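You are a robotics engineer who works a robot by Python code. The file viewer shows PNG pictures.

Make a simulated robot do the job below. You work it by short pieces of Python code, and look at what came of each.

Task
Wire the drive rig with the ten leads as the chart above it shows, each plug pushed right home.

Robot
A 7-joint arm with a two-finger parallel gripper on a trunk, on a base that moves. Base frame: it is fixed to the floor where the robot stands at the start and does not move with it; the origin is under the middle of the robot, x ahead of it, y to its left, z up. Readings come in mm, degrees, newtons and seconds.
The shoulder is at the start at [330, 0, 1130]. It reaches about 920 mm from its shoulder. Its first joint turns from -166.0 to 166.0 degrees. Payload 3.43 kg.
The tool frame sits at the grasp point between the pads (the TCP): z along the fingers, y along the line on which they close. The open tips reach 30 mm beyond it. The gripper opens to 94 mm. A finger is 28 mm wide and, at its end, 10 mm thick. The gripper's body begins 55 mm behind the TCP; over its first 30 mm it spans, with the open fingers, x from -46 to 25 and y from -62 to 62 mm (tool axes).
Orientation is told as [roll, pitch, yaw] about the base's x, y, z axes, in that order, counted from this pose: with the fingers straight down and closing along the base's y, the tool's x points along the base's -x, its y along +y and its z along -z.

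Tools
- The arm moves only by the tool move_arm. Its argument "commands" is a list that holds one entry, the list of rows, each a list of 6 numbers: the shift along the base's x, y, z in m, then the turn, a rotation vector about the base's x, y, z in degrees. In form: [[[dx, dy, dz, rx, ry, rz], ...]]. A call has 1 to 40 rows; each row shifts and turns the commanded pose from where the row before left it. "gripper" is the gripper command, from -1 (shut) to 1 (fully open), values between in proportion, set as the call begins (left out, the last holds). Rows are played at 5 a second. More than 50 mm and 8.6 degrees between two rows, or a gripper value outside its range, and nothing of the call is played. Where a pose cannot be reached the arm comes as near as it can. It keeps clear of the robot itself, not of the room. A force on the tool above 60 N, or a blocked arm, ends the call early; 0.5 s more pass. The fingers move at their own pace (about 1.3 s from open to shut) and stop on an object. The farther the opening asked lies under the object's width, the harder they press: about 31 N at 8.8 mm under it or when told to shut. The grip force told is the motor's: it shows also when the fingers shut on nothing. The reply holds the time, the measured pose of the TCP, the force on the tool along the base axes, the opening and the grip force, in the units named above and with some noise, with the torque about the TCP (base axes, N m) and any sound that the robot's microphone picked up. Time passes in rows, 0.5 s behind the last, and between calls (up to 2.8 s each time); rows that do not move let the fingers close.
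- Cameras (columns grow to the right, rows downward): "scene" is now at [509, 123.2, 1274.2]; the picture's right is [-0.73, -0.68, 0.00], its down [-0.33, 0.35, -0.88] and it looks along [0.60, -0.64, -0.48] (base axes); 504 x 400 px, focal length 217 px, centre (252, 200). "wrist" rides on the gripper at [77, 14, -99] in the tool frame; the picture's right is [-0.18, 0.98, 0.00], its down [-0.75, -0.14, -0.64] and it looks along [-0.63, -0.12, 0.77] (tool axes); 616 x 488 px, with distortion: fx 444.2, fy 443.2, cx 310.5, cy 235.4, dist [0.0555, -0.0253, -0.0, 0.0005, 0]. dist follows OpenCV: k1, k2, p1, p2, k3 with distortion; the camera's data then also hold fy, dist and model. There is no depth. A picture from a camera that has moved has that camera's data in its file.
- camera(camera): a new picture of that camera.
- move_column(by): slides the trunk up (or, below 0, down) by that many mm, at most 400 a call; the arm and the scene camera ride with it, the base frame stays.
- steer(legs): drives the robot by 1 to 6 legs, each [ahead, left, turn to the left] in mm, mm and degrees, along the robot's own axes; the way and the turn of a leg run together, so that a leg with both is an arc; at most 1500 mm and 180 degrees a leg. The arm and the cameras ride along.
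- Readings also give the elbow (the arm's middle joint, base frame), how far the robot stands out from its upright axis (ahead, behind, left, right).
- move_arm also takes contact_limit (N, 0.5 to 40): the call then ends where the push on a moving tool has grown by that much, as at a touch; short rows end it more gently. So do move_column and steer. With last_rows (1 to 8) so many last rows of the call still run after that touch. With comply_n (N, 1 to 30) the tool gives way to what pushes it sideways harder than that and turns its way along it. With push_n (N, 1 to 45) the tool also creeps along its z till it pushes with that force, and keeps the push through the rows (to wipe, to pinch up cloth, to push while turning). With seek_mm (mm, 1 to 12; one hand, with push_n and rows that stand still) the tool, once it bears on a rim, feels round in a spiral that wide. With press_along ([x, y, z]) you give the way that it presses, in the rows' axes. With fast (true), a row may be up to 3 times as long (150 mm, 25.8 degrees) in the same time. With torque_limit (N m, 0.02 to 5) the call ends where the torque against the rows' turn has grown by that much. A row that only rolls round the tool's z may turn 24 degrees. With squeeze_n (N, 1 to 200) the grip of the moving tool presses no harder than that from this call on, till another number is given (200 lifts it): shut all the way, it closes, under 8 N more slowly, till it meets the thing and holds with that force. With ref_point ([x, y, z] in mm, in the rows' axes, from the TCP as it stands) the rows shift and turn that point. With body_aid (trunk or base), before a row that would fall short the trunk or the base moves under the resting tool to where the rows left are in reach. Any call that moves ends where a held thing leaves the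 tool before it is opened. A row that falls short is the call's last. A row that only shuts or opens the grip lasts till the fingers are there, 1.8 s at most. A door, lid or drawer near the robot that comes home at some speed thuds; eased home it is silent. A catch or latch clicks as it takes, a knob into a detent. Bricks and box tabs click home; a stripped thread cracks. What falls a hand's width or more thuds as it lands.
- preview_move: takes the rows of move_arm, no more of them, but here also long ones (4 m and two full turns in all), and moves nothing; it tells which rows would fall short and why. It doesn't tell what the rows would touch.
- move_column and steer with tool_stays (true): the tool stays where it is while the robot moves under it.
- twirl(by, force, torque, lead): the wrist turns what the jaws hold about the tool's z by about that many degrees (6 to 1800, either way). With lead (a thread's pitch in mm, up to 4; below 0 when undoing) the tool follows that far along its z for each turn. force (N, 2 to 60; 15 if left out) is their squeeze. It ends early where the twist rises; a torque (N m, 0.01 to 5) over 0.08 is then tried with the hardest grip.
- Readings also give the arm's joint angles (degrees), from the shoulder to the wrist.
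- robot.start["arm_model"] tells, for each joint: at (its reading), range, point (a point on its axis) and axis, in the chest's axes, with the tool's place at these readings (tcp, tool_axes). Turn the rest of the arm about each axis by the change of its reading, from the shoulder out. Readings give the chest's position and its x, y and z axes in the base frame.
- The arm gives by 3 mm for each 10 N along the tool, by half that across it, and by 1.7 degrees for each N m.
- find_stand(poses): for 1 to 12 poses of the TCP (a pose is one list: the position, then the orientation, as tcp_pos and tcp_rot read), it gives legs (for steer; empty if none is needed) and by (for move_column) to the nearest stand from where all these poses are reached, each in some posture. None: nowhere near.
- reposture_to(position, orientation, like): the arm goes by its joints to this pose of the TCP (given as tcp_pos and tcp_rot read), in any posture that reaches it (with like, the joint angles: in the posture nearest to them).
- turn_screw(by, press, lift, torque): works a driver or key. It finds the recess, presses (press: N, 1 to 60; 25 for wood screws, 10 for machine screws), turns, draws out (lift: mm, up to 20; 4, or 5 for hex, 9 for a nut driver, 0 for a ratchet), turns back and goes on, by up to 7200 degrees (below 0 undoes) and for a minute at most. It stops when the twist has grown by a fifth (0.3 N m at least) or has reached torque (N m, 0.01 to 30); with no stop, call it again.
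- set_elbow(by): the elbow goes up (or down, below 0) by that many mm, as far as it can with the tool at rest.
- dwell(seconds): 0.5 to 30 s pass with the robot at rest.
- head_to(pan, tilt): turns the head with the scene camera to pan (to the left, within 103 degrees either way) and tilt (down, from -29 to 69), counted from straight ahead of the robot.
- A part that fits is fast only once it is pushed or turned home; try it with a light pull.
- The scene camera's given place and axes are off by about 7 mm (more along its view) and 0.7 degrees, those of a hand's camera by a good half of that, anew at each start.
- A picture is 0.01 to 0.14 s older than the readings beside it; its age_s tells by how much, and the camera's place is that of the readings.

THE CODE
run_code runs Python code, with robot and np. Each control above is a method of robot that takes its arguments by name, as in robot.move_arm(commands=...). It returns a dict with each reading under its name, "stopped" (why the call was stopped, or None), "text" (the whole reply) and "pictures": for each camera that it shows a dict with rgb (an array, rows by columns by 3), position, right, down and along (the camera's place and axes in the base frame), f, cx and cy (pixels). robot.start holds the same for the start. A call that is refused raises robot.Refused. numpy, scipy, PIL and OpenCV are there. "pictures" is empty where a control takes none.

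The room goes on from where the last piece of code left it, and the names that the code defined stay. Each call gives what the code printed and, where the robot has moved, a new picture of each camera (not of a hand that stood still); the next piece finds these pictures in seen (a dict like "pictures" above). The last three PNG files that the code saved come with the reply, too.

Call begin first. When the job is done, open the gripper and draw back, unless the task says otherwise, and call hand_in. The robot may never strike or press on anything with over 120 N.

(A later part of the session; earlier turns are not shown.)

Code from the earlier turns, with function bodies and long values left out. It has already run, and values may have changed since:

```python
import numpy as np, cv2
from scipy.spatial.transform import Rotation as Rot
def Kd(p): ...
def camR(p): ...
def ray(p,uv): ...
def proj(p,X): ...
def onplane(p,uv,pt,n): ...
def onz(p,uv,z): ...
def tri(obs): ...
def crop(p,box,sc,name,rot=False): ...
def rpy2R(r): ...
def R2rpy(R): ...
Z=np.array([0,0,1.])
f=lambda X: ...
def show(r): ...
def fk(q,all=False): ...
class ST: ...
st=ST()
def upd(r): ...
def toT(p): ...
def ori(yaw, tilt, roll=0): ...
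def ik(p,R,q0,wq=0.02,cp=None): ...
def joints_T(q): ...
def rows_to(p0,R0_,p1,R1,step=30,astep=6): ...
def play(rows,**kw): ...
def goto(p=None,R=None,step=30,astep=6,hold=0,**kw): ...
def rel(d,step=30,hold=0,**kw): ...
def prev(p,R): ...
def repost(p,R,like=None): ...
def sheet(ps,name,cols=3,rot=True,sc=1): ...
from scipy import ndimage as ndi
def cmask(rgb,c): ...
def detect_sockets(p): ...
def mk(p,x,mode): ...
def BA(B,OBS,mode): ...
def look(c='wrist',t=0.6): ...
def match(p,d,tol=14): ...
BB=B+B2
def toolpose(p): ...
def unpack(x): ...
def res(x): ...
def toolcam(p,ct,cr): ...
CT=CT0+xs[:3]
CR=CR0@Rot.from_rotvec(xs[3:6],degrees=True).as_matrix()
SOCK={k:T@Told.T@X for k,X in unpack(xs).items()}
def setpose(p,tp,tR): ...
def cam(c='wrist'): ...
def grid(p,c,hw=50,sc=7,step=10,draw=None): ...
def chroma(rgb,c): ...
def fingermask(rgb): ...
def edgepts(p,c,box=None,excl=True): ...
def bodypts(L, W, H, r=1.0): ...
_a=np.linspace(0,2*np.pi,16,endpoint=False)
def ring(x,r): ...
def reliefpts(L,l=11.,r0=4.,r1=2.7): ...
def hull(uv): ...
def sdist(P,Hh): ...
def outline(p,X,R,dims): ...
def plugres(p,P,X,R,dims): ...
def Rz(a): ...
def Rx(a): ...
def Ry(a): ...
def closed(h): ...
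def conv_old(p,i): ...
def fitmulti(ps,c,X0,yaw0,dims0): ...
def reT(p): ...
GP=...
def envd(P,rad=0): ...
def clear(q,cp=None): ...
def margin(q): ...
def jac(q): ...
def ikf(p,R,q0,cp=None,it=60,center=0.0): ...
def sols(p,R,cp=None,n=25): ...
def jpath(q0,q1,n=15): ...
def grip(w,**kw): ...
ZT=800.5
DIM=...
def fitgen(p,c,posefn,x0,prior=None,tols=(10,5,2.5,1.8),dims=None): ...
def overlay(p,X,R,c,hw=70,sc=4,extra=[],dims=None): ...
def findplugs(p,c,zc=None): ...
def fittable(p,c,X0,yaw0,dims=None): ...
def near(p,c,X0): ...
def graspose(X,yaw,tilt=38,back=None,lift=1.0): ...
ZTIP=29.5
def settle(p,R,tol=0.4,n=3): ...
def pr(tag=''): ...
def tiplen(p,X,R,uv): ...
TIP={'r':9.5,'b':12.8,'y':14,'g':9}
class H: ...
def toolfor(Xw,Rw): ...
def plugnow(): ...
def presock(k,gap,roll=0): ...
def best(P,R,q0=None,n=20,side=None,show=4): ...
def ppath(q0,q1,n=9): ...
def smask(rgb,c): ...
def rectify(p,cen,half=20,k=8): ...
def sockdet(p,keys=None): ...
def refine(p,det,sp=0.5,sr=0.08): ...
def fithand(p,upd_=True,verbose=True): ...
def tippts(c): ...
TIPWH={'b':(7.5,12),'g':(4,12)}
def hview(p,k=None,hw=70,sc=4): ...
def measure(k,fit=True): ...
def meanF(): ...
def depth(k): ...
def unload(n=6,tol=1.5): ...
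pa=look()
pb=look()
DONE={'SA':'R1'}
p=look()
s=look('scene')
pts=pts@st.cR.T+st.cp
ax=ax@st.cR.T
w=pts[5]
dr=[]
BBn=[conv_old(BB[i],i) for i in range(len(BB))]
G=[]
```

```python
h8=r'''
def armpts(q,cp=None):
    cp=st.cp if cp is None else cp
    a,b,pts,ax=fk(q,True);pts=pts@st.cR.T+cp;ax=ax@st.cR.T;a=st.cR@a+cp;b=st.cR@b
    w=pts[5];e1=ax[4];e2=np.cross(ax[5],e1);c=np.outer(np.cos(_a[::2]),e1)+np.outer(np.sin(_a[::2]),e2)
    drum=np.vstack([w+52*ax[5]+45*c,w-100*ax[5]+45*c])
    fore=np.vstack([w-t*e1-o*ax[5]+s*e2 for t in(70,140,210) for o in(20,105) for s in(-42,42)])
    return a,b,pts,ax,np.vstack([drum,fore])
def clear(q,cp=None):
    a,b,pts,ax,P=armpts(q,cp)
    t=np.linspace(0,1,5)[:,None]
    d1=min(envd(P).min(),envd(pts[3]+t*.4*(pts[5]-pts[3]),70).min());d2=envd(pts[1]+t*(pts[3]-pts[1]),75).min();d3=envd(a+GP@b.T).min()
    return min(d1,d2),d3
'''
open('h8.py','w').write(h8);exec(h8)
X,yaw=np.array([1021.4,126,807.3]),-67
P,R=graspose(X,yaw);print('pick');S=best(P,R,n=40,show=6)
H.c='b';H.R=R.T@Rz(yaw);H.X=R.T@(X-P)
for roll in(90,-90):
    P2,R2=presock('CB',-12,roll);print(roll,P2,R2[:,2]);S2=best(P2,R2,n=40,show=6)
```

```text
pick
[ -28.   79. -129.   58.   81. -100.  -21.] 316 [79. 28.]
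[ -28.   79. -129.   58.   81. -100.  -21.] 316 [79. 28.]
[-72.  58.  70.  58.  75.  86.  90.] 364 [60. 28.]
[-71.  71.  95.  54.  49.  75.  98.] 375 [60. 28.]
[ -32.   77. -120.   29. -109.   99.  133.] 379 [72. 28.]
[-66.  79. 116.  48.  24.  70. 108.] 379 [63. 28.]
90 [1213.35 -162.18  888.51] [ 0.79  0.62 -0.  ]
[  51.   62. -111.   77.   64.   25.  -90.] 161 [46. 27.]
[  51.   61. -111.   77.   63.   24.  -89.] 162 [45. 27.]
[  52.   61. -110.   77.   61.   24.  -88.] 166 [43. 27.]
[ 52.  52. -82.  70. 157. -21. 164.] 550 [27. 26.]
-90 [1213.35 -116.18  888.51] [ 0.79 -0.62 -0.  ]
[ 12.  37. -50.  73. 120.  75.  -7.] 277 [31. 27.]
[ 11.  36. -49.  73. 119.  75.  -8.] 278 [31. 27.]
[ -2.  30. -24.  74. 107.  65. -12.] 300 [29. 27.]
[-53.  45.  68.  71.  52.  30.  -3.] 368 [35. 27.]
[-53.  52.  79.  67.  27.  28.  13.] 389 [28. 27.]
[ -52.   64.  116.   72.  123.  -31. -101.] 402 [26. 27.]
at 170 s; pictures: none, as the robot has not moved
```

```python
def lastres(): pass
Ph=P+[0,0,70];q,e=ikf(Ph,R,S[0],center=.2);print(q,e);print(jpath(st.q,q,8).round(0))
repost(Ph,R,q);pr()
p=look()
X,yaw,e,n=fittable(p,'b',X,yaw);print(X,yaw,e,n)
P,R=graspose(X,yaw);goto(P+[0,0,30],R,gripper=70/47-1,hold=2);p=look();pr()
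X,yaw,e,n=fittable(p,'b',X,yaw);print(X,yaw,e,n)
def fingerdraw(p,P,R,w):
    out=[]
    for sg in(1,-1):
        c=np.array([[-13.5,sg*w/2,ZTIP],[-13.5,sg*(w/2+10),ZTIP]]);Xc=P+c@R.T;d=R[:,2]*[1,1,0];d/=np.linalg.norm(d)
        out.append((closed(proj(p,np.array([Xc[0]+4*d,Xc[1]+4*d,Xc[1]-6*d,Xc[0]-6*d]))),'lime'))
    return out
sheet([overlay(p,X,Rz(yaw),'b',100,4,fingerdraw(p,P,R,22))],'a0.png',1,False,1.2)
```

```text
[ -26.01   89.98 -130.9    69.53   88.86 -101.36  -18.  ] 0.0012709320402760629
[[1059. -252. 1051.  267.  173.]
 [1080. -194.  990.  203.  117.]
 [1086. -137.  940.  167.   94.]
 [1084.  -82.  903.  153.   90.]
 [1075.  -28.  882.  154.   97.]
 [1061.   29.  876.  170.   80.]
 [1040.   91.  882.  163.   80.]
 [1008.  158.  900.   78.   98.]]
 p [1007.3  158.   901.3] F [-0.5 -0.3  0. ] M [ 0.01 -0.01 -0.04] w 93.8 gf 0.1 q [ -24.   89. -126.   70.   85. -105.  -18.] el [ 852.   17. 1190.] t 174.4 
[1021.63  124.58  807.3 ] -65.5679818489072 0.6174110502831328 218
 p [1009.1  154.1  859.5] F [ 0.   0.  -0.4] M [ 0.02 -0.    0.01] w 70.0 gf 0.1 q [ -25.   84. -128.   67.   82. -101.  -19.] el [ 848.   19. 1168.] t 176.5 
[1022.84  124.3   807.3 ] -65.40688685018398 0.7055592248365127 263
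at 177 s; pictures: scene, wrist, a0.png
```

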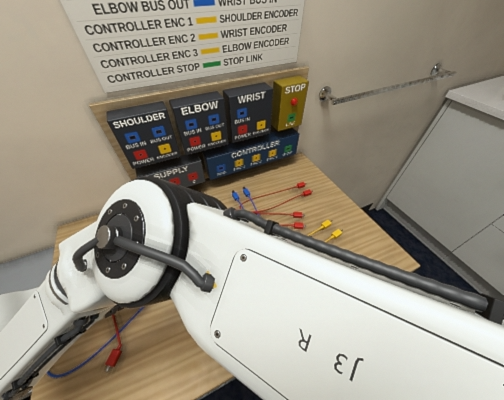

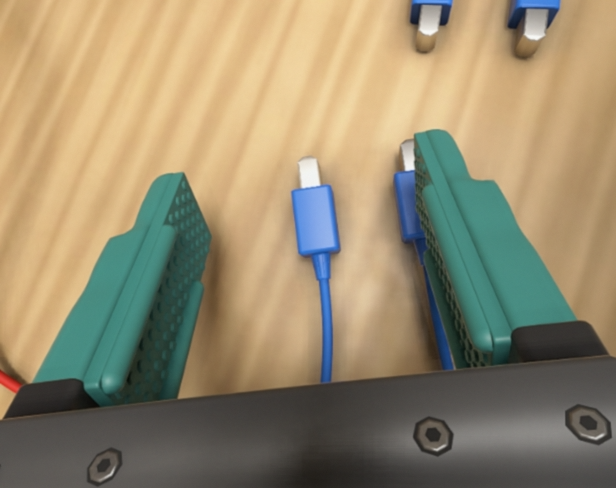

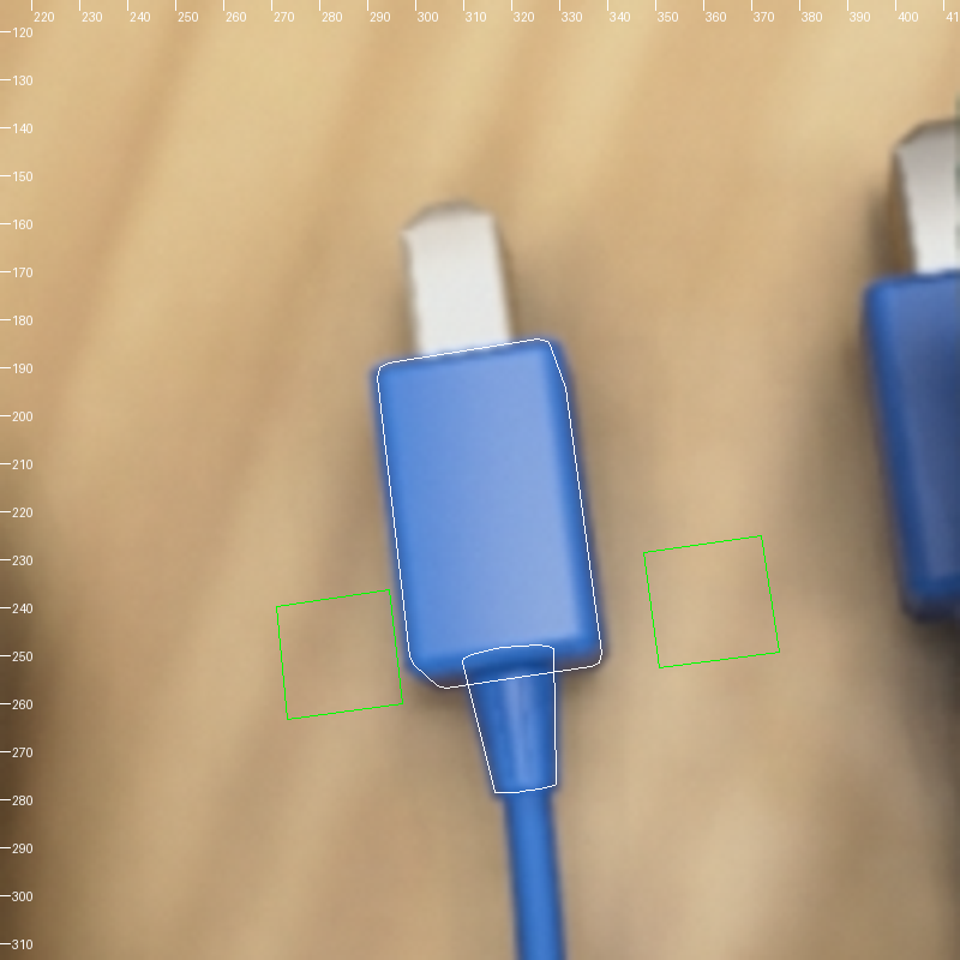

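```python
G=[p]
rel([0,0,60],step=15,gripper=1);G.append(look());pr()
rel([0,0,70],step=15);G.append(look());pr()
s=look('scene')
sheet(G,'a0.png',3,False);crop(s,(0,150,300,400),4,'a1.png')
```

```text
p [1009.   155.2  922.2] F [0.6 0.2 0.5] M [0.01 0.01 0.01] w 94.2 gf 0.1 q [ -23.   90. -125.   73.   84. -105.  -18.] el [ 861.    9. 1206.] t 178.5 
 p [1008.7  157.2  990.4] F [ 0.1 -0.1  0.3] M [-0.03  0.01 -0.02] w 94.2 gf 0.1 q [ -21.   98. -124.   79.   89. -108.  -18.] el [ 864.   -1. 1260.] t 180.6
at 181 s; pictures: scene, wrist, a0.png, a1.png
```

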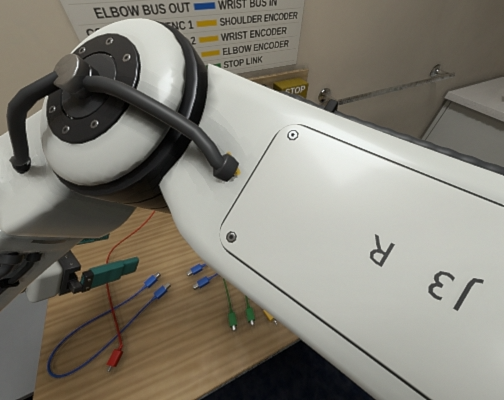

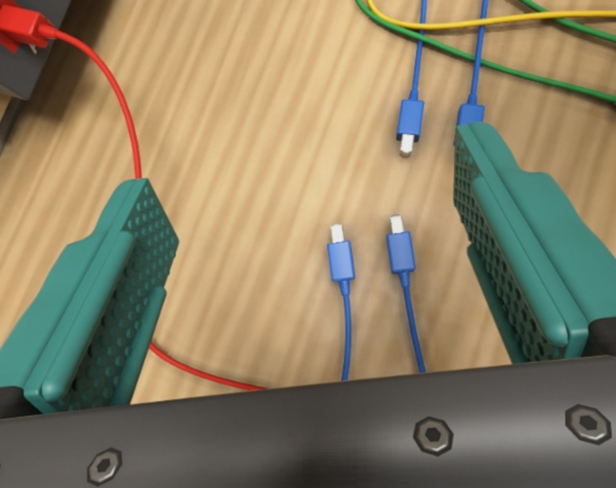

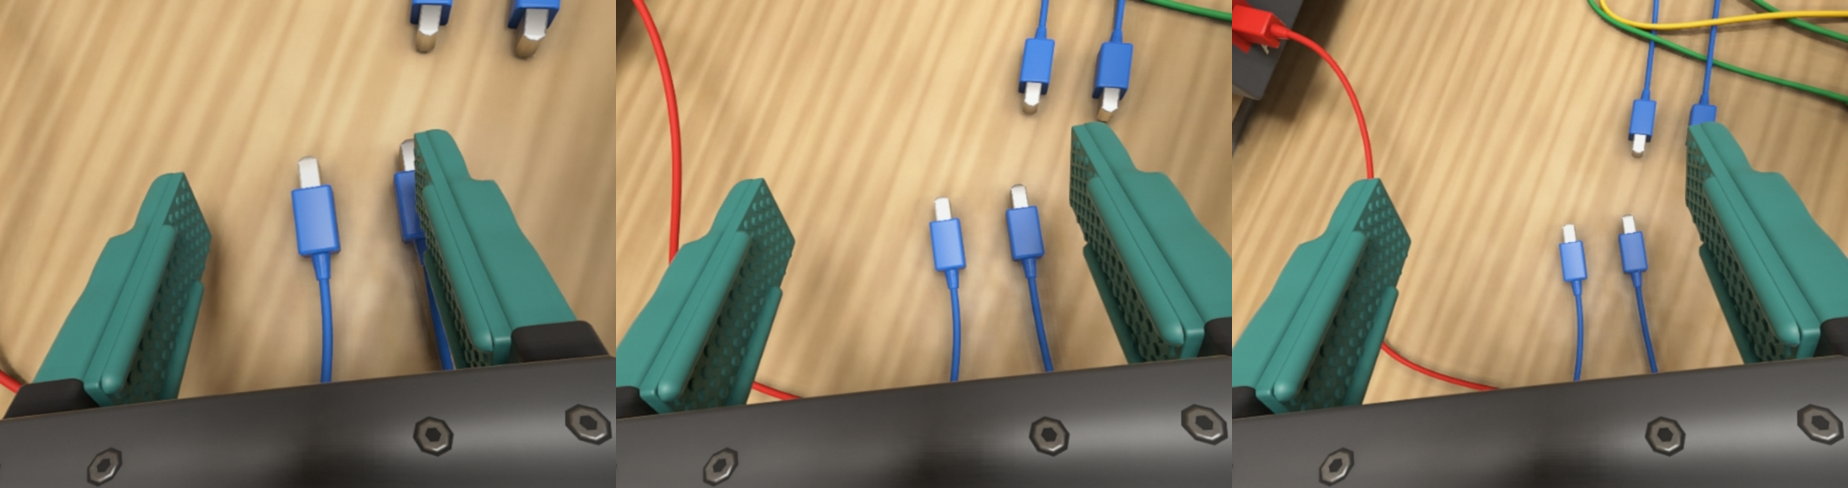

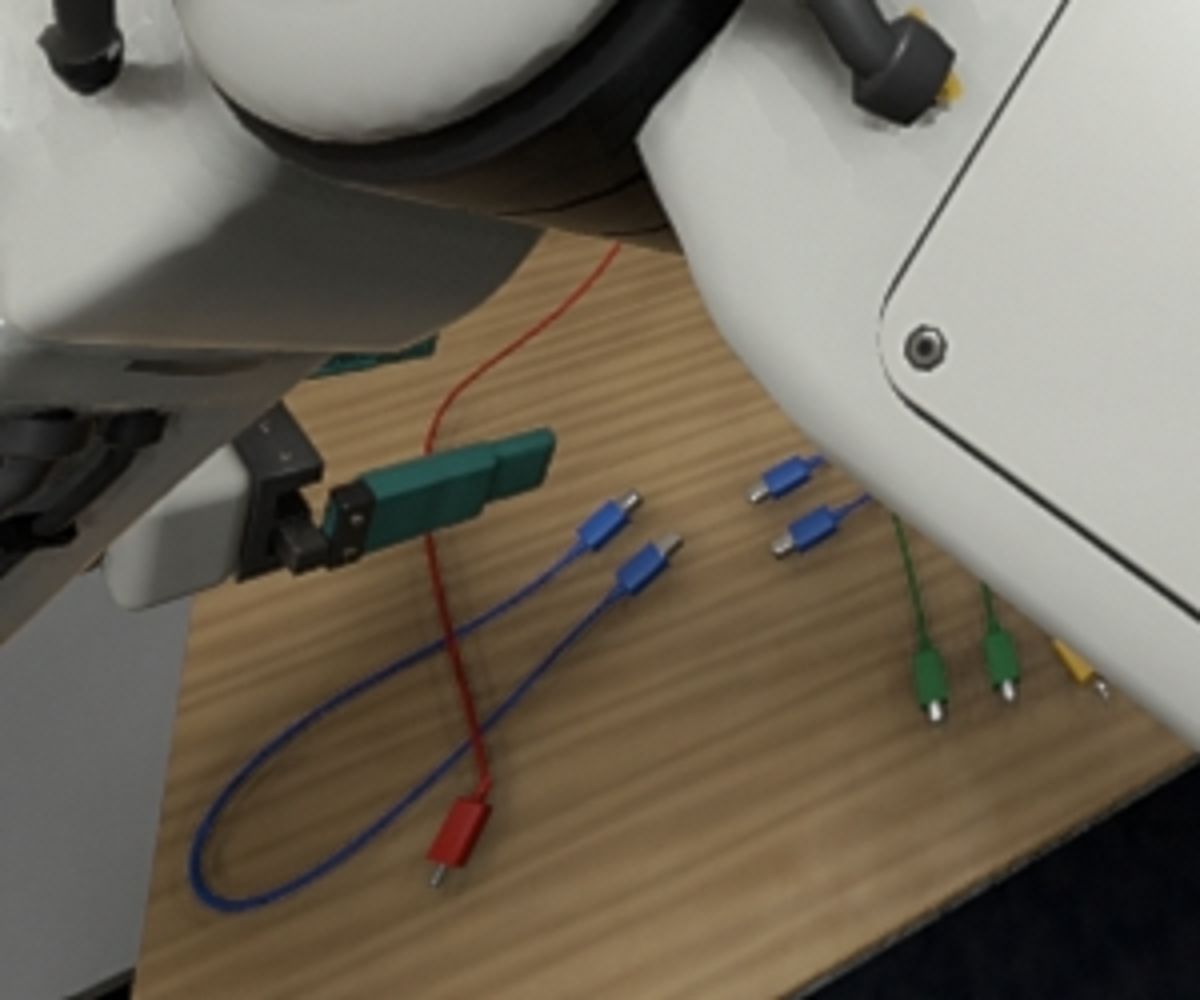

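```python
h9=r'''
def hover(c,X,yaw,tilt=38,h=30,w=70,show=True,auto=False,lift=1.5):
    P,R=graspose(X,yaw,tilt);goto(P+[0,0,h],R,step=20,gripper=w/47-1,hold=2);p=look()
    if auto: X,yaw,sc=near(p,c,X)
    X,yaw,e,n=fittable(p,c,X,yaw);print('plug',X.round(1),round(yaw,1),round(e,2),n)
    P,R=graspose(X,yaw,tilt,lift=lift)
    H.last=(p,X,yaw)
    if show: sheet([overlay(p,X,Rz(yaw),c,100,4,fingerdraw(p,P,R,DIM[c][1]+9))],'a0.png',1,False)
    return X,yaw
def take(c,X,yaw,tilt=38,w=None,lift=1.5,up=35):
    w=DIM[c][1]+9 if w is None else w
    P,R=graspose(X,yaw,tilt,lift=lift)
    goto(P+[0,0,18],R,step=15,gripper=w/47-1,hold=4);p=look()
    X2,yaw2,e,n=fittable(p,c,X,yaw);print('plug',X2.round(1),round(yaw2,1),round(e,2),n)
    if e<1.0 and n>90 and np.linalg.norm(X2-X)<3: X,yaw=X2,(yaw+yaw2)/2
    P,R=graspose(X,yaw,tilt,lift=lift)
    d=P-p['tp']
    play(rows_to(np.zeros(3),p['tR'],[d[0],d[1],0],R)+[[0]*6])
    rel([0,0,d[2]],step=2.5,contact_limit=5);pr('down')
    if st.r['stopped']:
        if st.p[2]-P[2]>3.5: print('BLOCKED');return False
        rel([0,0,1],hold=1)
    grip(0);p=look();pr('shut')
    X1,yaw1,e,n=fittable(p,c,X,yaw);print('held',X1.round(1),round(yaw1,1),round(e,2),n)
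    H.c=c;H.X0=H.X=p['tR'].T@(X1-p['tp']);H.R0=H.R=p['tR'].T@Rz(yaw1);H.x=np.zeros(5);H.ref=p
    print('in hand',H.X0,Rot.from_matrix(ori(0,tilt)@H.R).as_euler('ZYX',degrees=True))
    rel([0,0,up],step=10);p2=look();fithand(p2,False)
    sheet([hview(p),hview(p2)],'a0.png',2,False,1.3)
    return True
'''
open('h9.py','w').write(h9);exec(h9)
DIM['b'][:3]=[25.6,15,13.6];TIPWH['b']=(8,11.7);TIPWH['g']=(4.5,12)
X,yaw=hover('b',X,yaw)
take('b',X,yaw)
```

```text
plug [1023.   124.   807.3] -65.3 0.4 253
plug [1022.2  125.5  807.3] -65.3 0.34 205
down p [1008.8  157.1  830.6] F [ 1.3 -1.3  0. ] M [-0.01  0.03 -0.04] w 24.5 gf 0.1 q [ -28.   79. -130.   59.   81.  -99.  -21.] el [ 832.   33. 1138.] t 188.0 
shut p [1010.3  157.5  831.3] F [-0.4  0.8 -1.7] M [-0.02 -0.01 -0.02] w 14.7 gf 31.4 q [ -28.   79. -129.   58.   81.  -99.  -22.] el [ 832.   33. 1138.] t 189.6 
held [1026.5  126.5  807.3] -61.7 0.85 149
in hand [ 2.27 -2.34 43.05] [3.7  0.12 0.22]
hand [-0.17 -0.81 -0.03 -8.1  -4.13] 0.5 126
at 191 s; pictures: scene, wrist, a0.png
```

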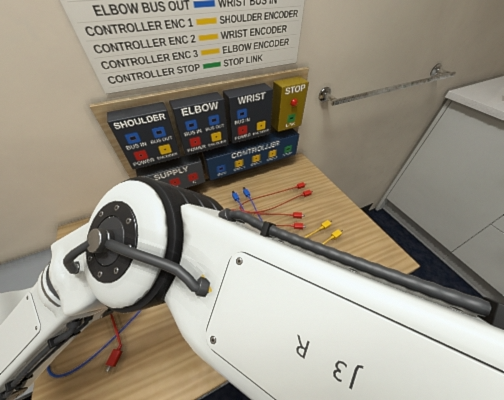

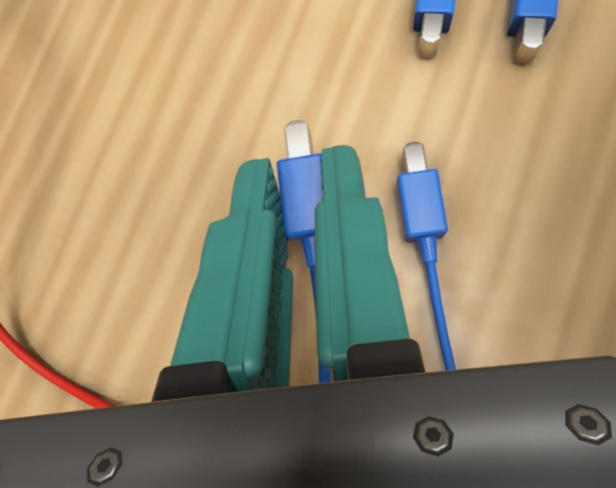

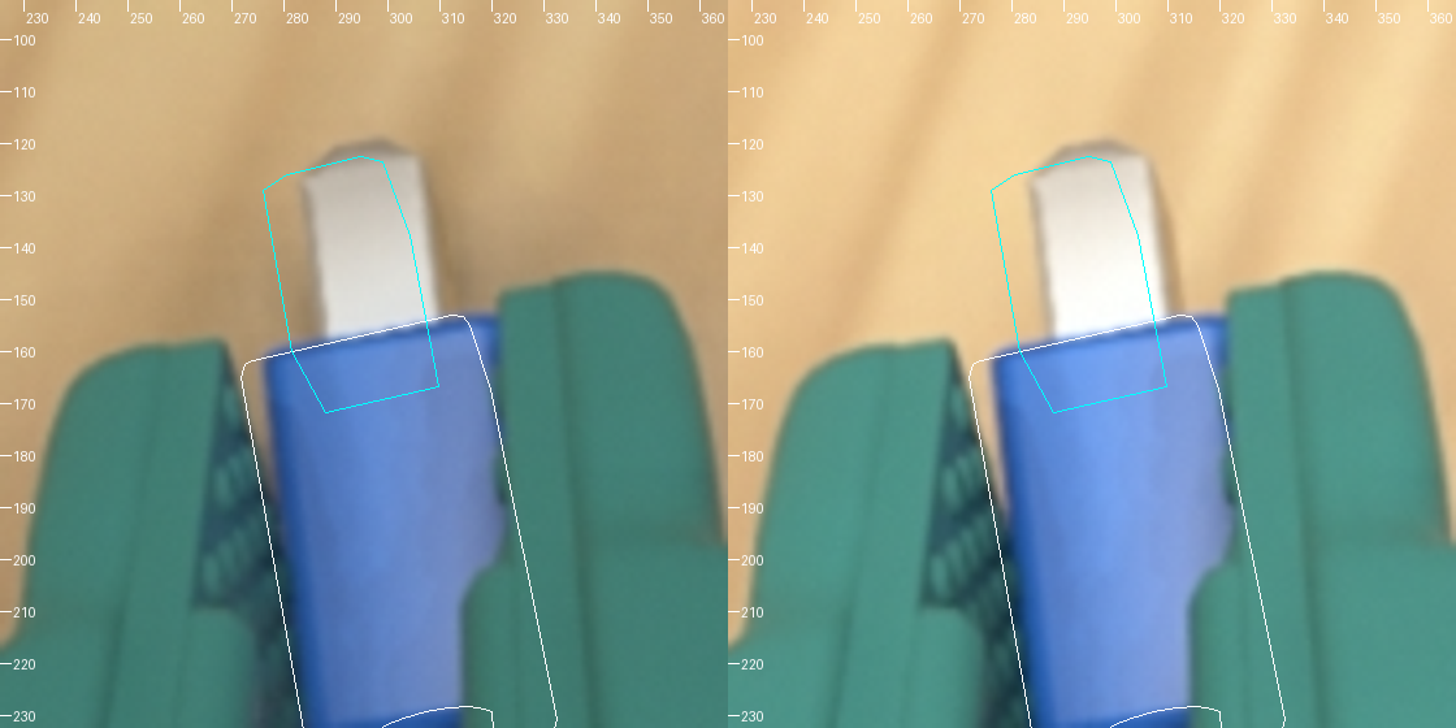

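```python
h10=r'''
def linch(rgb,c):
    a=rgb.astype(np.float32);R,G,Bl=a[...,0],a[...,1],a[...,2]
    return {'r':R-G,'b':Bl-R*.6-G*.4,'y':(R+G)/2-Bl,'g':G-R*.7-Bl*.3}[c]
def edgealong(p,X,R,c,x0,ys,z,rng=3.,sign=1):
    # offset (mm along the plug's axis) of a colour edge that lies across the plug at x0
    q=toolcam(p,CT,CR);f_=cv2.GaussianBlur(linch(p['rgb'],c),(0,0),0.5);t=np.arange(-rng,rng+.01,0.05);pr_=0
    for y in ys:
        uv=proj(q,X+np.c_[x0+t,np.full_like(t,y),np.full_like(t,z)]@R.T)
        pr_=pr_+ndi.map_coordinates(f_,[uv[:,1],uv[:,0]],order=1)
    g=-sign*ndi.gaussian_filter1d(pr_/len(ys),5,order=1);i=np.argmax(g)
    return t[i],g[i]*20
def front(p,X,R,c):
    L,W,Hh=DIM[c][:3];return edgealong(p,X,R,c,-0.3,np.linspace(-4.5,5.5,11),Hh/2-0.3)
def handfit0(p,c,Xw,tilt=None):
    # plug still on the table, squared by the pads
    a=np.cross(p['tR'][:,1],Z);a/=np.linalg.norm(a)
    if a@p['tR'][:,2]<0: a=-a
    y=-p['tR'][:,1];Rw=np.array([a,y,np.cross(a,y)]).T
    X=np.array([Xw[0],Xw[1],ZT+DIM[c][2]/2]);Xt=p['tR'].T@(X-p['tp']);Xt[1]=-0.55;Rt=p['tR'].T@Rw
    for i in range(2):
        d,g=front(p,Xt,Rt,c);Xt=Xt+Rt[:,0]*d
    H.c=c;H.X0=H.X=Xt;H.R0=H.R=Rt;H.ref=p;print('in hand',Xt,'edge',round(g))
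def slip(p):
    out=[]
    g0=cv2.cvtColor(H.ref['rgb'],cv2.COLOR_RGB2GRAY)
    L,W,Hh=DIM[H.c][:3]
    f0=front(H.ref,H.X0,H.R0,H.c)[0];f1=front(p,H.X0,H.R0,H.c)[0]
    ys=np.linspace(4.5,6,4)
    r0=edgealong(H.ref,H.X0,H.R0,H.c,-L+.3,np.linspace(0,6,7),Hh/2-.3,2.5,-1)[0];r1=edgealong(p,H.X0,H.R0,H.c,-L+.3,np.linspace(0,6,7),Hh/2-.3,2.5,-1)[0]
    return round(f1-f0,2),round(r1-r0,2)
def fithand(p,upd_=True,verbose=True):
    s=slip(p);print('slip front,rear',s);return s
def take(c,X,yaw,tilt=38,w=None,lift=1.5,up=35):
    w=DIM[c][1]+9 if w is None else w
    P,R=graspose(X,yaw,tilt,lift=lift)
    goto(P+[0,0,18],R,step=15,gripper=w/47-1,hold=4);p=look()
    X2,yaw2,e,n=fittable(p,c,X,yaw);print('plug',X2.round(1),round(yaw2,1),round(e,2),n)
    if e<1.0 and n>90 and np.linalg.norm(X2-X)<3: X,yaw=X2,(yaw+yaw2)/2
    P,R=graspose(X,yaw,tilt,lift=lift)
    d=P-p['tp']
    play(rows_to(np.zeros(3),p['tR'],[d[0],d[1],0],R)+[[0]*6])
    rel([0,0,d[2]],step=2.5,contact_limit=5);pr('down')
    if st.r['stopped']:
        if st.p[2]-P[2]>3.5: print('BLOCKED');return False
        rel([0,0,1],hold=1)
    H.pre=look()
    grip(0);p=look();pr('shut')
    handfit0(p,c,X)
    rel([0,0,up],step=10);p2=look();fithand(p2)
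    sheet([hview(H.pre),hview(p),hview(p2)],'a0.png',3,False,1.1)
    return True
'''
open('h10.py','w').write(h10);exec(h10)
pref=H.ref;handfit0(pref,'b',np.array([1024,126,807]));p=cam();print(slip(p))
sheet([hview(pref),hview(p)],'a0.png',2,False,1.3)
rel([0,0,60],step=15);pr()
P2,R2=presock('CB',70,90);P2[2]+=60;S2=best(P2,R2,n=20,side=1);ppath(st.q,S2[0])
```

```text
in hand [ 2.35 -0.55 43.16] edge 86
(np.float64(0.0), np.float64(0.0))
 p [1009.   156.7  925.4] F [0.2 0.2 0.1] M [0.01 0.   0.02] w 14.7 gf 30.8 q [ -23.   92. -127.   74.   87. -105.  -18.] el [ 857.   13. 1214.] t 192.6 
[  65.   72. -114.  107.  103.   20. -126.] 173 [83. 86.]
[  66.   72. -114.  107.  103.   20. -126.] 173 [83. 86.]
[  74.   46.  -96.  107.   74.   -9. -118.] 187 [84. 86.]
[  61.   76. -115.   85. -119.  -27.  104.] 199 [94. 86.]
[1025.  125.  900.] [-65.  -0.  -0.] [ 77. 109.]
[1032.   86.  822.] [-63.  18. -11.] [167.  65.]
[1027.   65.  765.] [-60.  38. -15.] [156.  36.]
[1024.   60.  736.] [-50.  57.  -6.] [134.  28.]
[1035.   61.  735.] [-15.  66.  30.] [115.   8.]
[1062.   53.  763.] [18. 57. 69.] [100.  -0.]
[1101.   22.  813.] [23. 38. 82.] [90. 12.]
[1141.  -41.  878.] [15. 19. 87.] [85. 43.]
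[1166. -139.  948.] [ 0. -0. 90.] [83. 86.]
at 193 s; pictures: scene, wrist, a0.png
```

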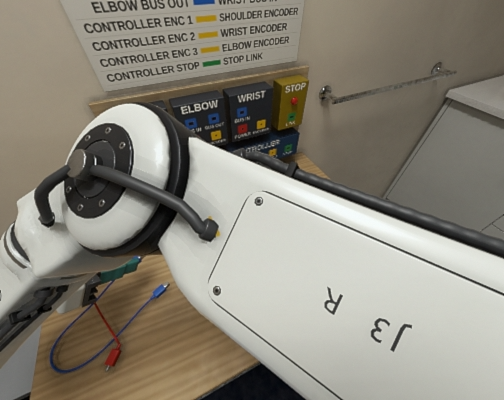

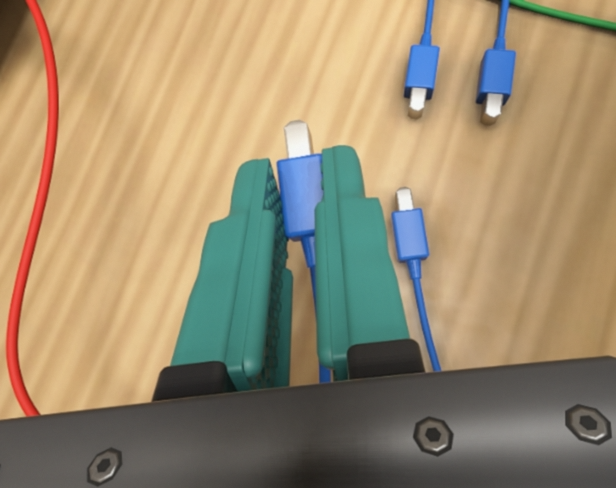

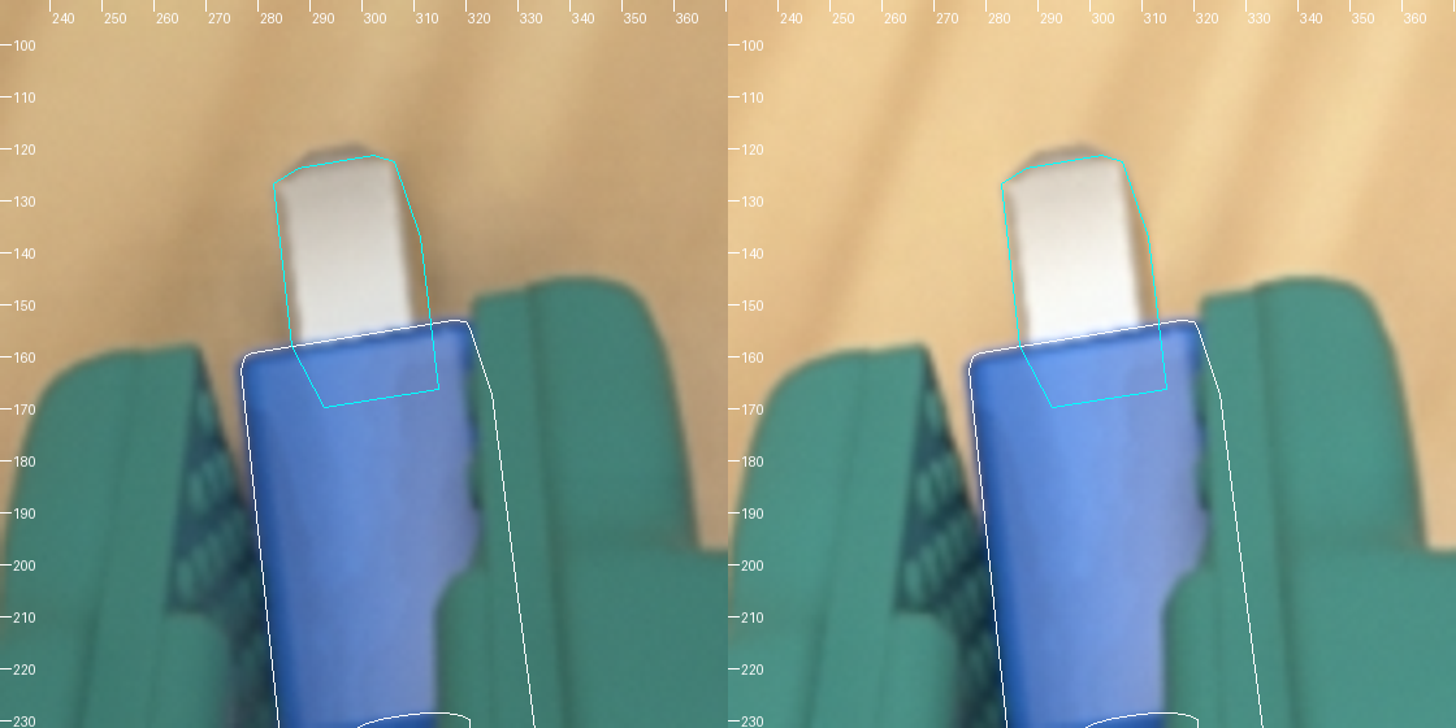

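```python
TIP['b']=13.6
h11=r'''
def interp(p0,R0_,p1,R1,step=30,astep=6):
    rv=Rot.from_matrix(R1@R0_.T).as_rotvec();d=np.array(p1,float)-p0
    n=int(max(1,np.ceil(np.linalg.norm(d)/step),np.ceil(np.degrees(np.linalg.norm(rv))/astep)))
    return [(p0+d*t,Rot.from_rotvec(rv*t).as_matrix()@R0_) for t in np.arange(1,n+1)/n]
def wayrows(W,step=30,astep=6):
    rows=[];p,R=st.p,st.R
    for p1,R1 in W: rows+=rows_to(p,R,p1,R1,step,astep);p,R=np.array(p1,float),R1
    return rows
def simway(W,q=None):
    q=st.q if q is None else q;p,R=st.p,st.R
    for p1,R1 in W:
        c=[];E=0
        for a,b in interp(p,R,p1,R1):
            q,e=ikf(a,b,q);E=max(E,e);c.append(clear(q))
        print('  sim',np.round(p1),q.round(0),'clear',np.min(c,0).round(0),'err',round(E,1));p,R=np.array(p1,float),R1
    rows=wayrows(W,45,8)
    if len(rows)<=40: print('  ',robot.preview_move(commands=[[[float(x) for x in w] for w in rows]])['text'])
def way(W,step=25,astep=6,minc=15,**kw):
    for p1,R1 in W:
        t=prev(p1,R1)
        if 'every row' not in t: print('NOT PLAYED',t);return False
        goto(p1,R1,step,astep,**kw);c=clear(st.q);pr('clear %d %d'%c)
        if st.r['stopped'] or c[0]<minc: return False
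    return True
def pw(X,yaw,roll=0,pitch=0): return toolfor(X,Rz(yaw)@Ry(pitch)@Rx(roll))
'''
open('h11.py','w').write(h11);exec(h11)
W=[pw([1070,20,960],-20),pw([1110,-100,980],0,30),pw([1150,-139,970],0,90),pw([1200,-139,888.5],0,90)]
simway(W)
```

```text
sim [1036.   32.  985.] [  10.  106. -129.  123.   46.  -89.  -35.] clear [ 92. 125.] err 0.0
  sim [1074. -113. 1001.] [  53.  102. -129.  124.   -6.  -41.  -30.] clear [204. 168.] err 0.0
  sim [1114. -164.  969.] [  75.   46. -102.   97.  -21.    9.  -24.] clear [ 60. 107.] err 0.0
  sim [1164. -164.  888.] [ 62.  38. -91.  76. -18.  21. -35.] clear [-18.  26.] err 0.0
   every row is in reach
at 193 s; pictures: scene, wrist
```

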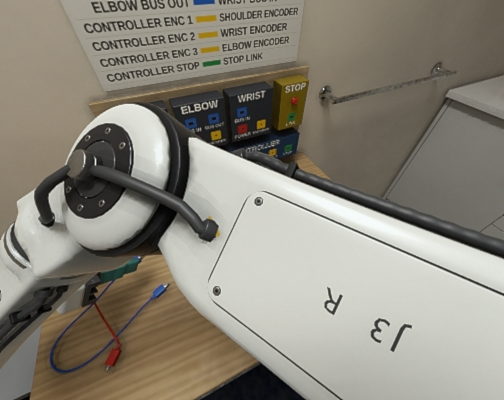

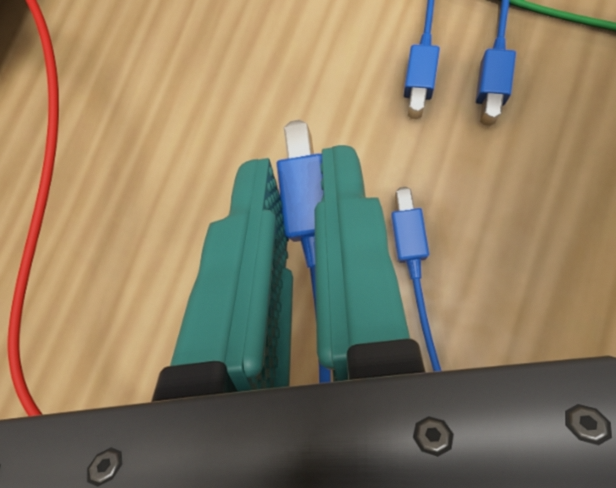

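```python
ok=way(W[:2],contact_limit=6) if False else way(W[:2])
P2,R2=pw([1170,-139,960],0,90)
for q0 in ([65,80,-120,107,103,20,-126],[61,85,-120,85,-100,-27,80],[60,70,-110,90,60,25,-90]):
    q,e=ikf(P2,R2,q0,center=.1);print(q.round(0),e,clear(q));ppath(st.q,q,5)
    qq=q
    for a,b in interp(P2,R2,*presock('CB',-14,90)): qq,e=ikf(a,b,qq)
    print('end',qq.round(0),clear(qq))
```

```text
clear 225 182 p [1036.4   33.   984.4] F [0.2 0.6 0.4] M [-0.01  0.01 -0.04] w 14.7 gf 30.7 q [  11.  104. -129.  122.   44.  -89.  -36.] el [ 895. -199. 1299.] t 194.9 
clear 205 169 p [1076.3 -113.8 1002.4] F [-0.1  0.3  0.6] M [ 0.03 -0.02 -0.01] w 14.7 gf 30.7 q [  55.   97. -126.  124.   -3.  -42.  -37.] el [ 772. -449. 1253.] t 197.0 
[  66.   71. -111.  108.  105.   17. -129.] 0.0011978993267291497 (np.float64(93.06227611244776), np.float64(97.40579808525376))
[1113. -100.  982.] [-0. -0. 30.] [205. 169.]
[1098.  -95.  920.] [ 7. 16. 38.] [188. 129.]
[1094.  -74.  912.] [17. 18. 57.] [180. 107.]
[1122.  -79.  940.] [17.  8. 75.] [155. 101.]
[1170. -139.  960.] [ 0. -0. 90.] [93. 97.]
end [  50.   66. -116.   79.   75.   28.  -95.] (np.float64(40.370541448919425), np.float64(25.908022296333343))
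[  61.   77. -115.   85. -118.  -27.  104.] 0.00019600453541752217 (np.float64(105.27422452535484), np.float64(97.4062437364829))
[1113. -100.  982.] [-0. -0. 30.] [205. 169.]
[1150.  -93. 1037.] [-6. -9. 53.] [187. 162.]
[1160.  -93. 1054.] [ -6. -12.  72.] [165. 146.]
[1162. -105. 1027.] [-3. -9. 84.] [152. 128.]
[1170. -139.  960.] [-0. -0. 90.] [105.  97.]
end [  43.   73. -118.   55. -125.  -38.  119.] (np.float64(23.48210727687649), np.float64(25.9154316383308))
[  72.   49.  -99.  107.   63.   -4. -104.] 0.000138424246254707 (np.float64(99.37888018843887), np.float64(97.40617486284691))
[1113. -100.  982.] [-0. -0. 30.] [205. 169.]
[1116.  -94.  941.] [ 3. 10. 40.] [182. 136.]
[1124.  -85.  929.] [ 7. 12. 55.] [163. 114.]
[1144.  -94.  942.] [ 8.  7. 73.] [148. 103.]
[1170. -139.  960.] [ 0. -0. 90.] [99. 97.]
end [  51.   63. -113.   79.   68.   25.  -92.] (np.float64(43.63834149710624), np.float64(25.915642196394288))
at 197 s; pictures: scene, wrist
```

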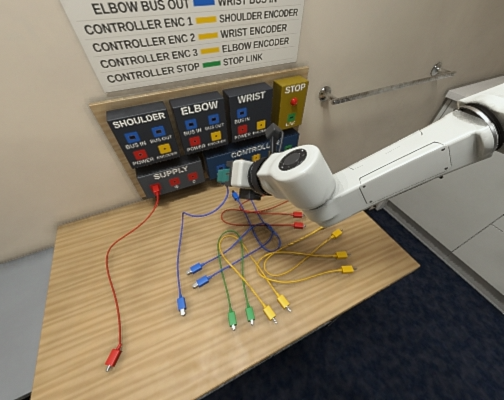

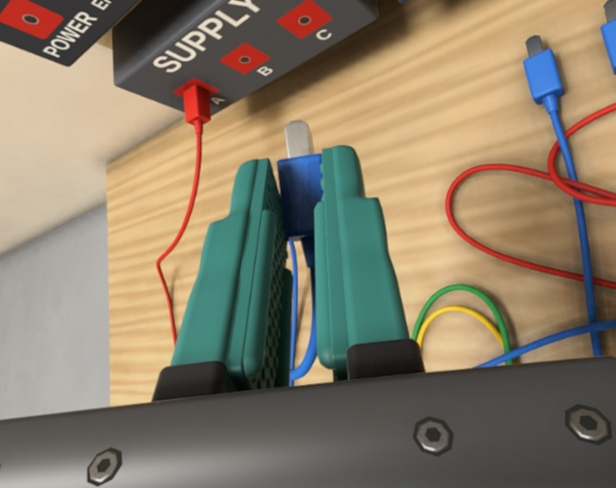

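```python
q,e=ikf(P2,R2,[66,68,-110,108,100,15,-125]);print(q)
repost(P2,R2,q);pr(str(clear(st.q)))
p=look();fithand(p)
P3,R3=presock('CB',45,90);P3[2]+=30
way([(P3,R3)],step=15)
p=look();fithand(p);s=cam('scene')
crop(s,(150,100,420,300),5,'a0.png')
```

```text
[  66.5    70.17 -110.61  107.65  105.12   16.06 -129.69]
(np.float64(92.69107153721802), np.float64(97.0249855525924)) p [1135.  -164.1  959.8] F [-0.2  0.8 -1.1] M [-0.01  0.04 -0.01] w 14.7 gf 30.5 q [  66.   70. -110.  108.  106.   16. -130.] el [ 707. -464. 1086.] t 201.5 
slip front,rear (np.float64(-0.15), np.float64(2.9))
clear 58 55 p [1154.2 -164.9  917. ] F [-0.1 -0.1  0.3] M [-0.01  0.02  0.  ] w 14.7 gf 30.6 q [  63.   64. -112.   98.   84.   18. -113.] el [ 712. -439. 1057.] t 203.6 
slip front,rear (np.float64(-0.15), np.float64(3.7))
at 204 s; pictures: scene, wrist, a0.png
```

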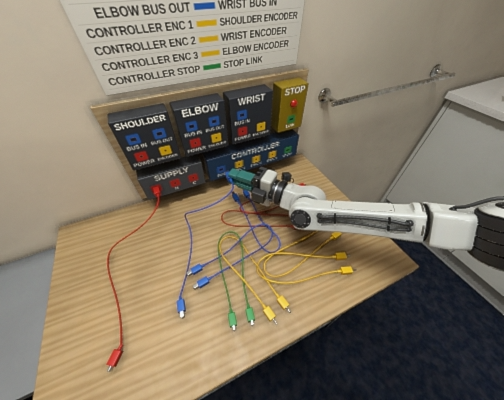

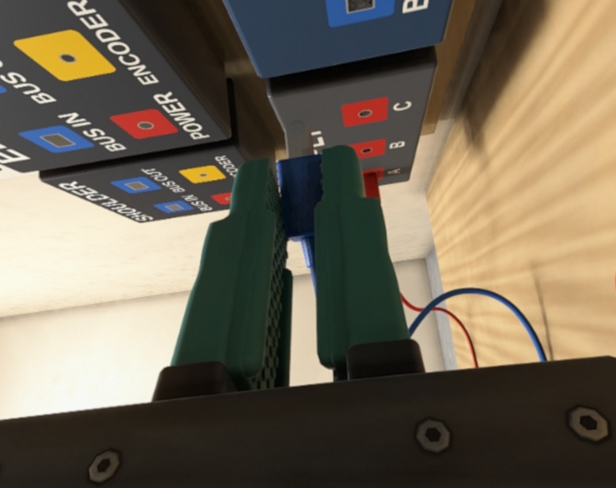

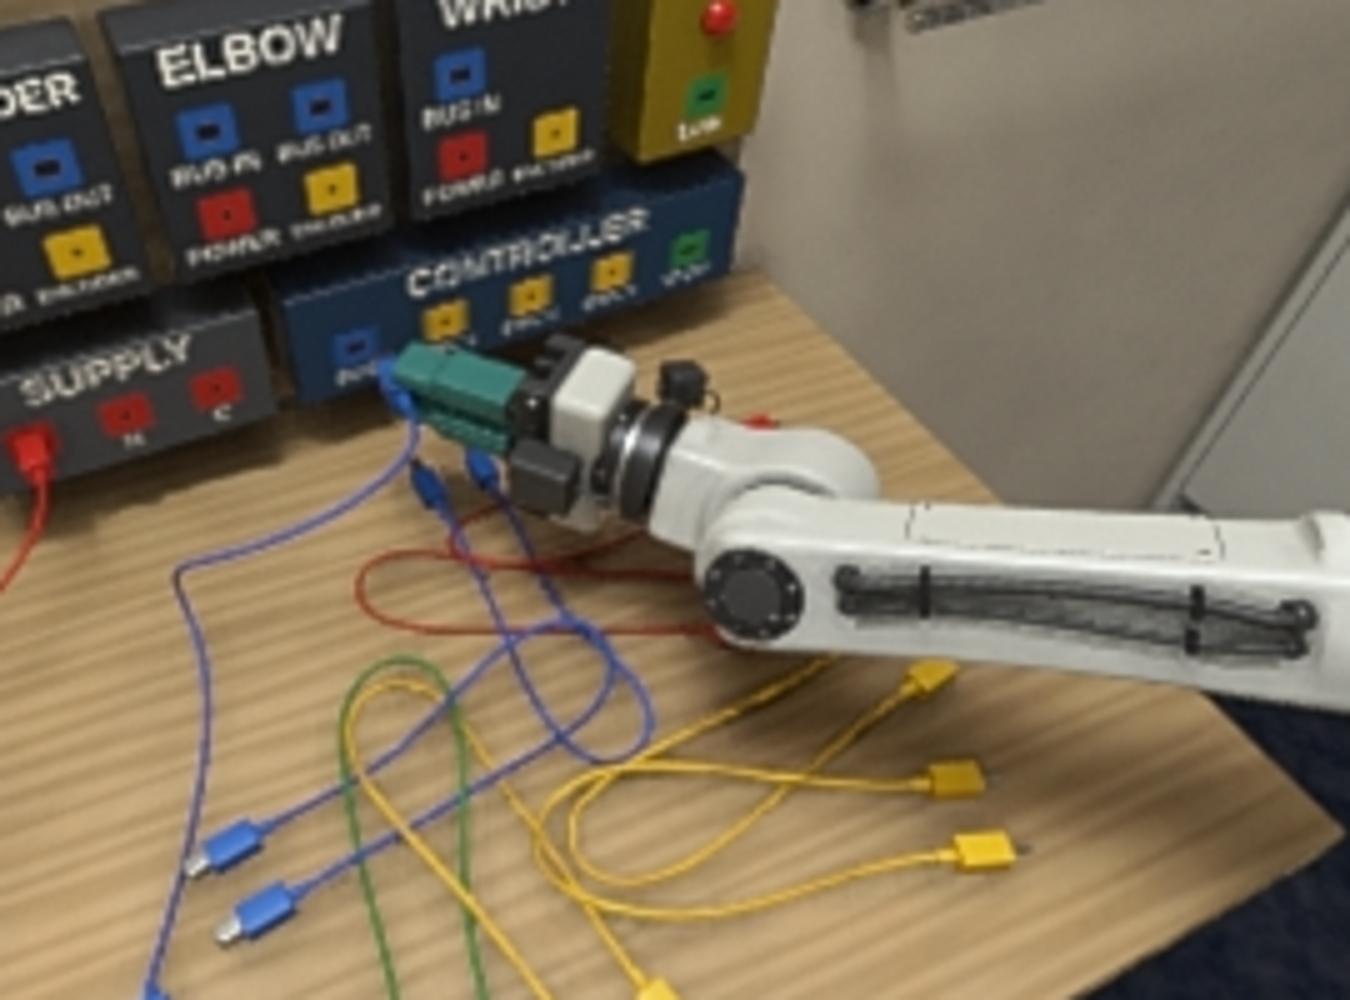

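```python
h12=r'''
def fithand(p,upd_=True,verbose=True):
    s=slip(p)[0];print('slip',s,end=' ');return s
def measure(k,n=1):
    p=look();det=sockdet(p);det={a:d for a,d in det.items() if a not in DONE};q,e=refine(p,det)
    sl=fithand(p)
    X=q['tp']+q['tR']@H.X;R=q['tR']@H.R;tip=X+R[:,0]*TIP[H.c]
    H.off=q['tp']-q['rp'];H.q=q;H.det=det
    print('seen',{a:d[1].round(1).tolist() for a,d in det.items()},'corr',e[:3],'tip-sock',(tip-SOCK[k]).round(2),'ypr',Rot.from_matrix(R).as_euler('ZYX',degrees=True).round(1))
    return q,tip-SOCK[k],R
def align(k,roll=0):
    P,R=presock(k,9,roll)
    if not way([(P,R)],step=12,hold=1): return False
    G=[]
    for gap in(5,2):
        q,d,Rw=measure(k);G.append(hview(q,k))
        dR=Rx(roll)@Rw.T
        tipoff=q['tR']@(H.X+H.R[:,0]*TIP[H.c])
        mv=np.array([-gap,0,0])-d-(dR@tipoff-tipoff)
        play(rows_to(np.zeros(3),np.eye(3),mv,dR,2.5)+[[0]*6]*2)
    q,d,Rw=measure(k);G.append(hview(q,k));H.d=d
    sheet(G,'a0.png',3,False,1.1);print('clear',np.round(clear(st.q)),meanF())
    return k in H.det and np.hypot(d[1],d[2])<1.0 and abs(slip(q)[0])<0.8
def depth(k):
    X,R=plugnow();return X+H.off+R[:,0]*TIP[H.c]-SOCK[k]
def insert(k,fmax=21,first=True):
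    snap=False;L=TIP[H.c];F0=meanF()*0
    if first: rel([0,-H.d[1],-H.d[2]],hold=1)
    for i in range(26):
        F=meanF();lat=np.array([0,F[1],F[2]]);lat=np.clip(lat*0.16,-.7,.7)*(abs(lat)>0.9)
        rel(np.array([1.5,0,0])+lat,hold=3);F=meanF();d=depth(k);hd=st.r.get('heard')
        print('  ',d.round(1),F.round(1),hd or '',st.r['stopped'] or '')
        if hd and ('snap' in str(hd) or 'click' in str(hd)): snap=True
        if st.r['stopped']: return 'stopped'
        if not snap and d[0]<3.2 and F[0]<-7: return 'rim'
        if F[0]<-fmax or (snap and F[0]<-16): break
    return 'home' if snap else 'nosnap'
def unload(n=7,tol=1.8):
    for i in range(n):
        F=meanF()
        if np.linalg.norm(F)<tol: break
        rel(np.clip(F*0.25,-4,4),hold=3)
    print('unloaded',meanF().round(1))
def release(k,name,w=None,back=28):
    unload();q,d,Rw=measure(k);print('body front to plate',round(d[0]-TIP[H.c],2))
    grip(DIM[H.c][1]+11 if w is None else w);pa=look()
    rel(-st.R[:,2]*back+st.R[:,0]*6,step=10);pb=look();pr()
    DONE[k]=name
    sheet([grid(pa,proj(pa,SOCK[k])+[0,30],80,4),grid(pb,proj(pb,SOCK[k])+[0,30],80,4)],'a1.png',2,False)
'''
open('h12.py','w').write(h12);exec(h12)
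print(align('CB',90))
```

```text
clear 34 24 p [1190.6 -162.4  887. ] F [ 0.1  0.8 -0.7] M [-0.01  0.04  0.03] w 14.7 gf 31.2 q [  54.   64. -116.   84.   76.   26. -100.] el [ 753. -410. 1055.] t 205.6 
slip 0.0 seen {'CB': [0.6, -0.2], 'EP': [0.9, 0.1]} corr [ 0.19 -0.23  0.29] tip-sock [-9.25  0.7  -1.78] ypr [-0.3  0.  90.4]
slip -0.05 seen {'EP': [3.1, 1.5]} corr [ 0.89 -0.34  0.2 ] tip-sock [-5.27  0.92  0.78] ypr [ 0.1 -0.4 90.2]
slip 0.0 seen {'EP': [-0.7, -0.0]} corr [-0.14  0.19 -0.23] tip-sock [-0.83  0.41  0.9 ] ypr [ 0.1 -0.2 89.7]
clear [40. 27.] [-0.2  -0.02 -0.27]
False
at 209 s; pictures: scene, wrist, a0.png
```

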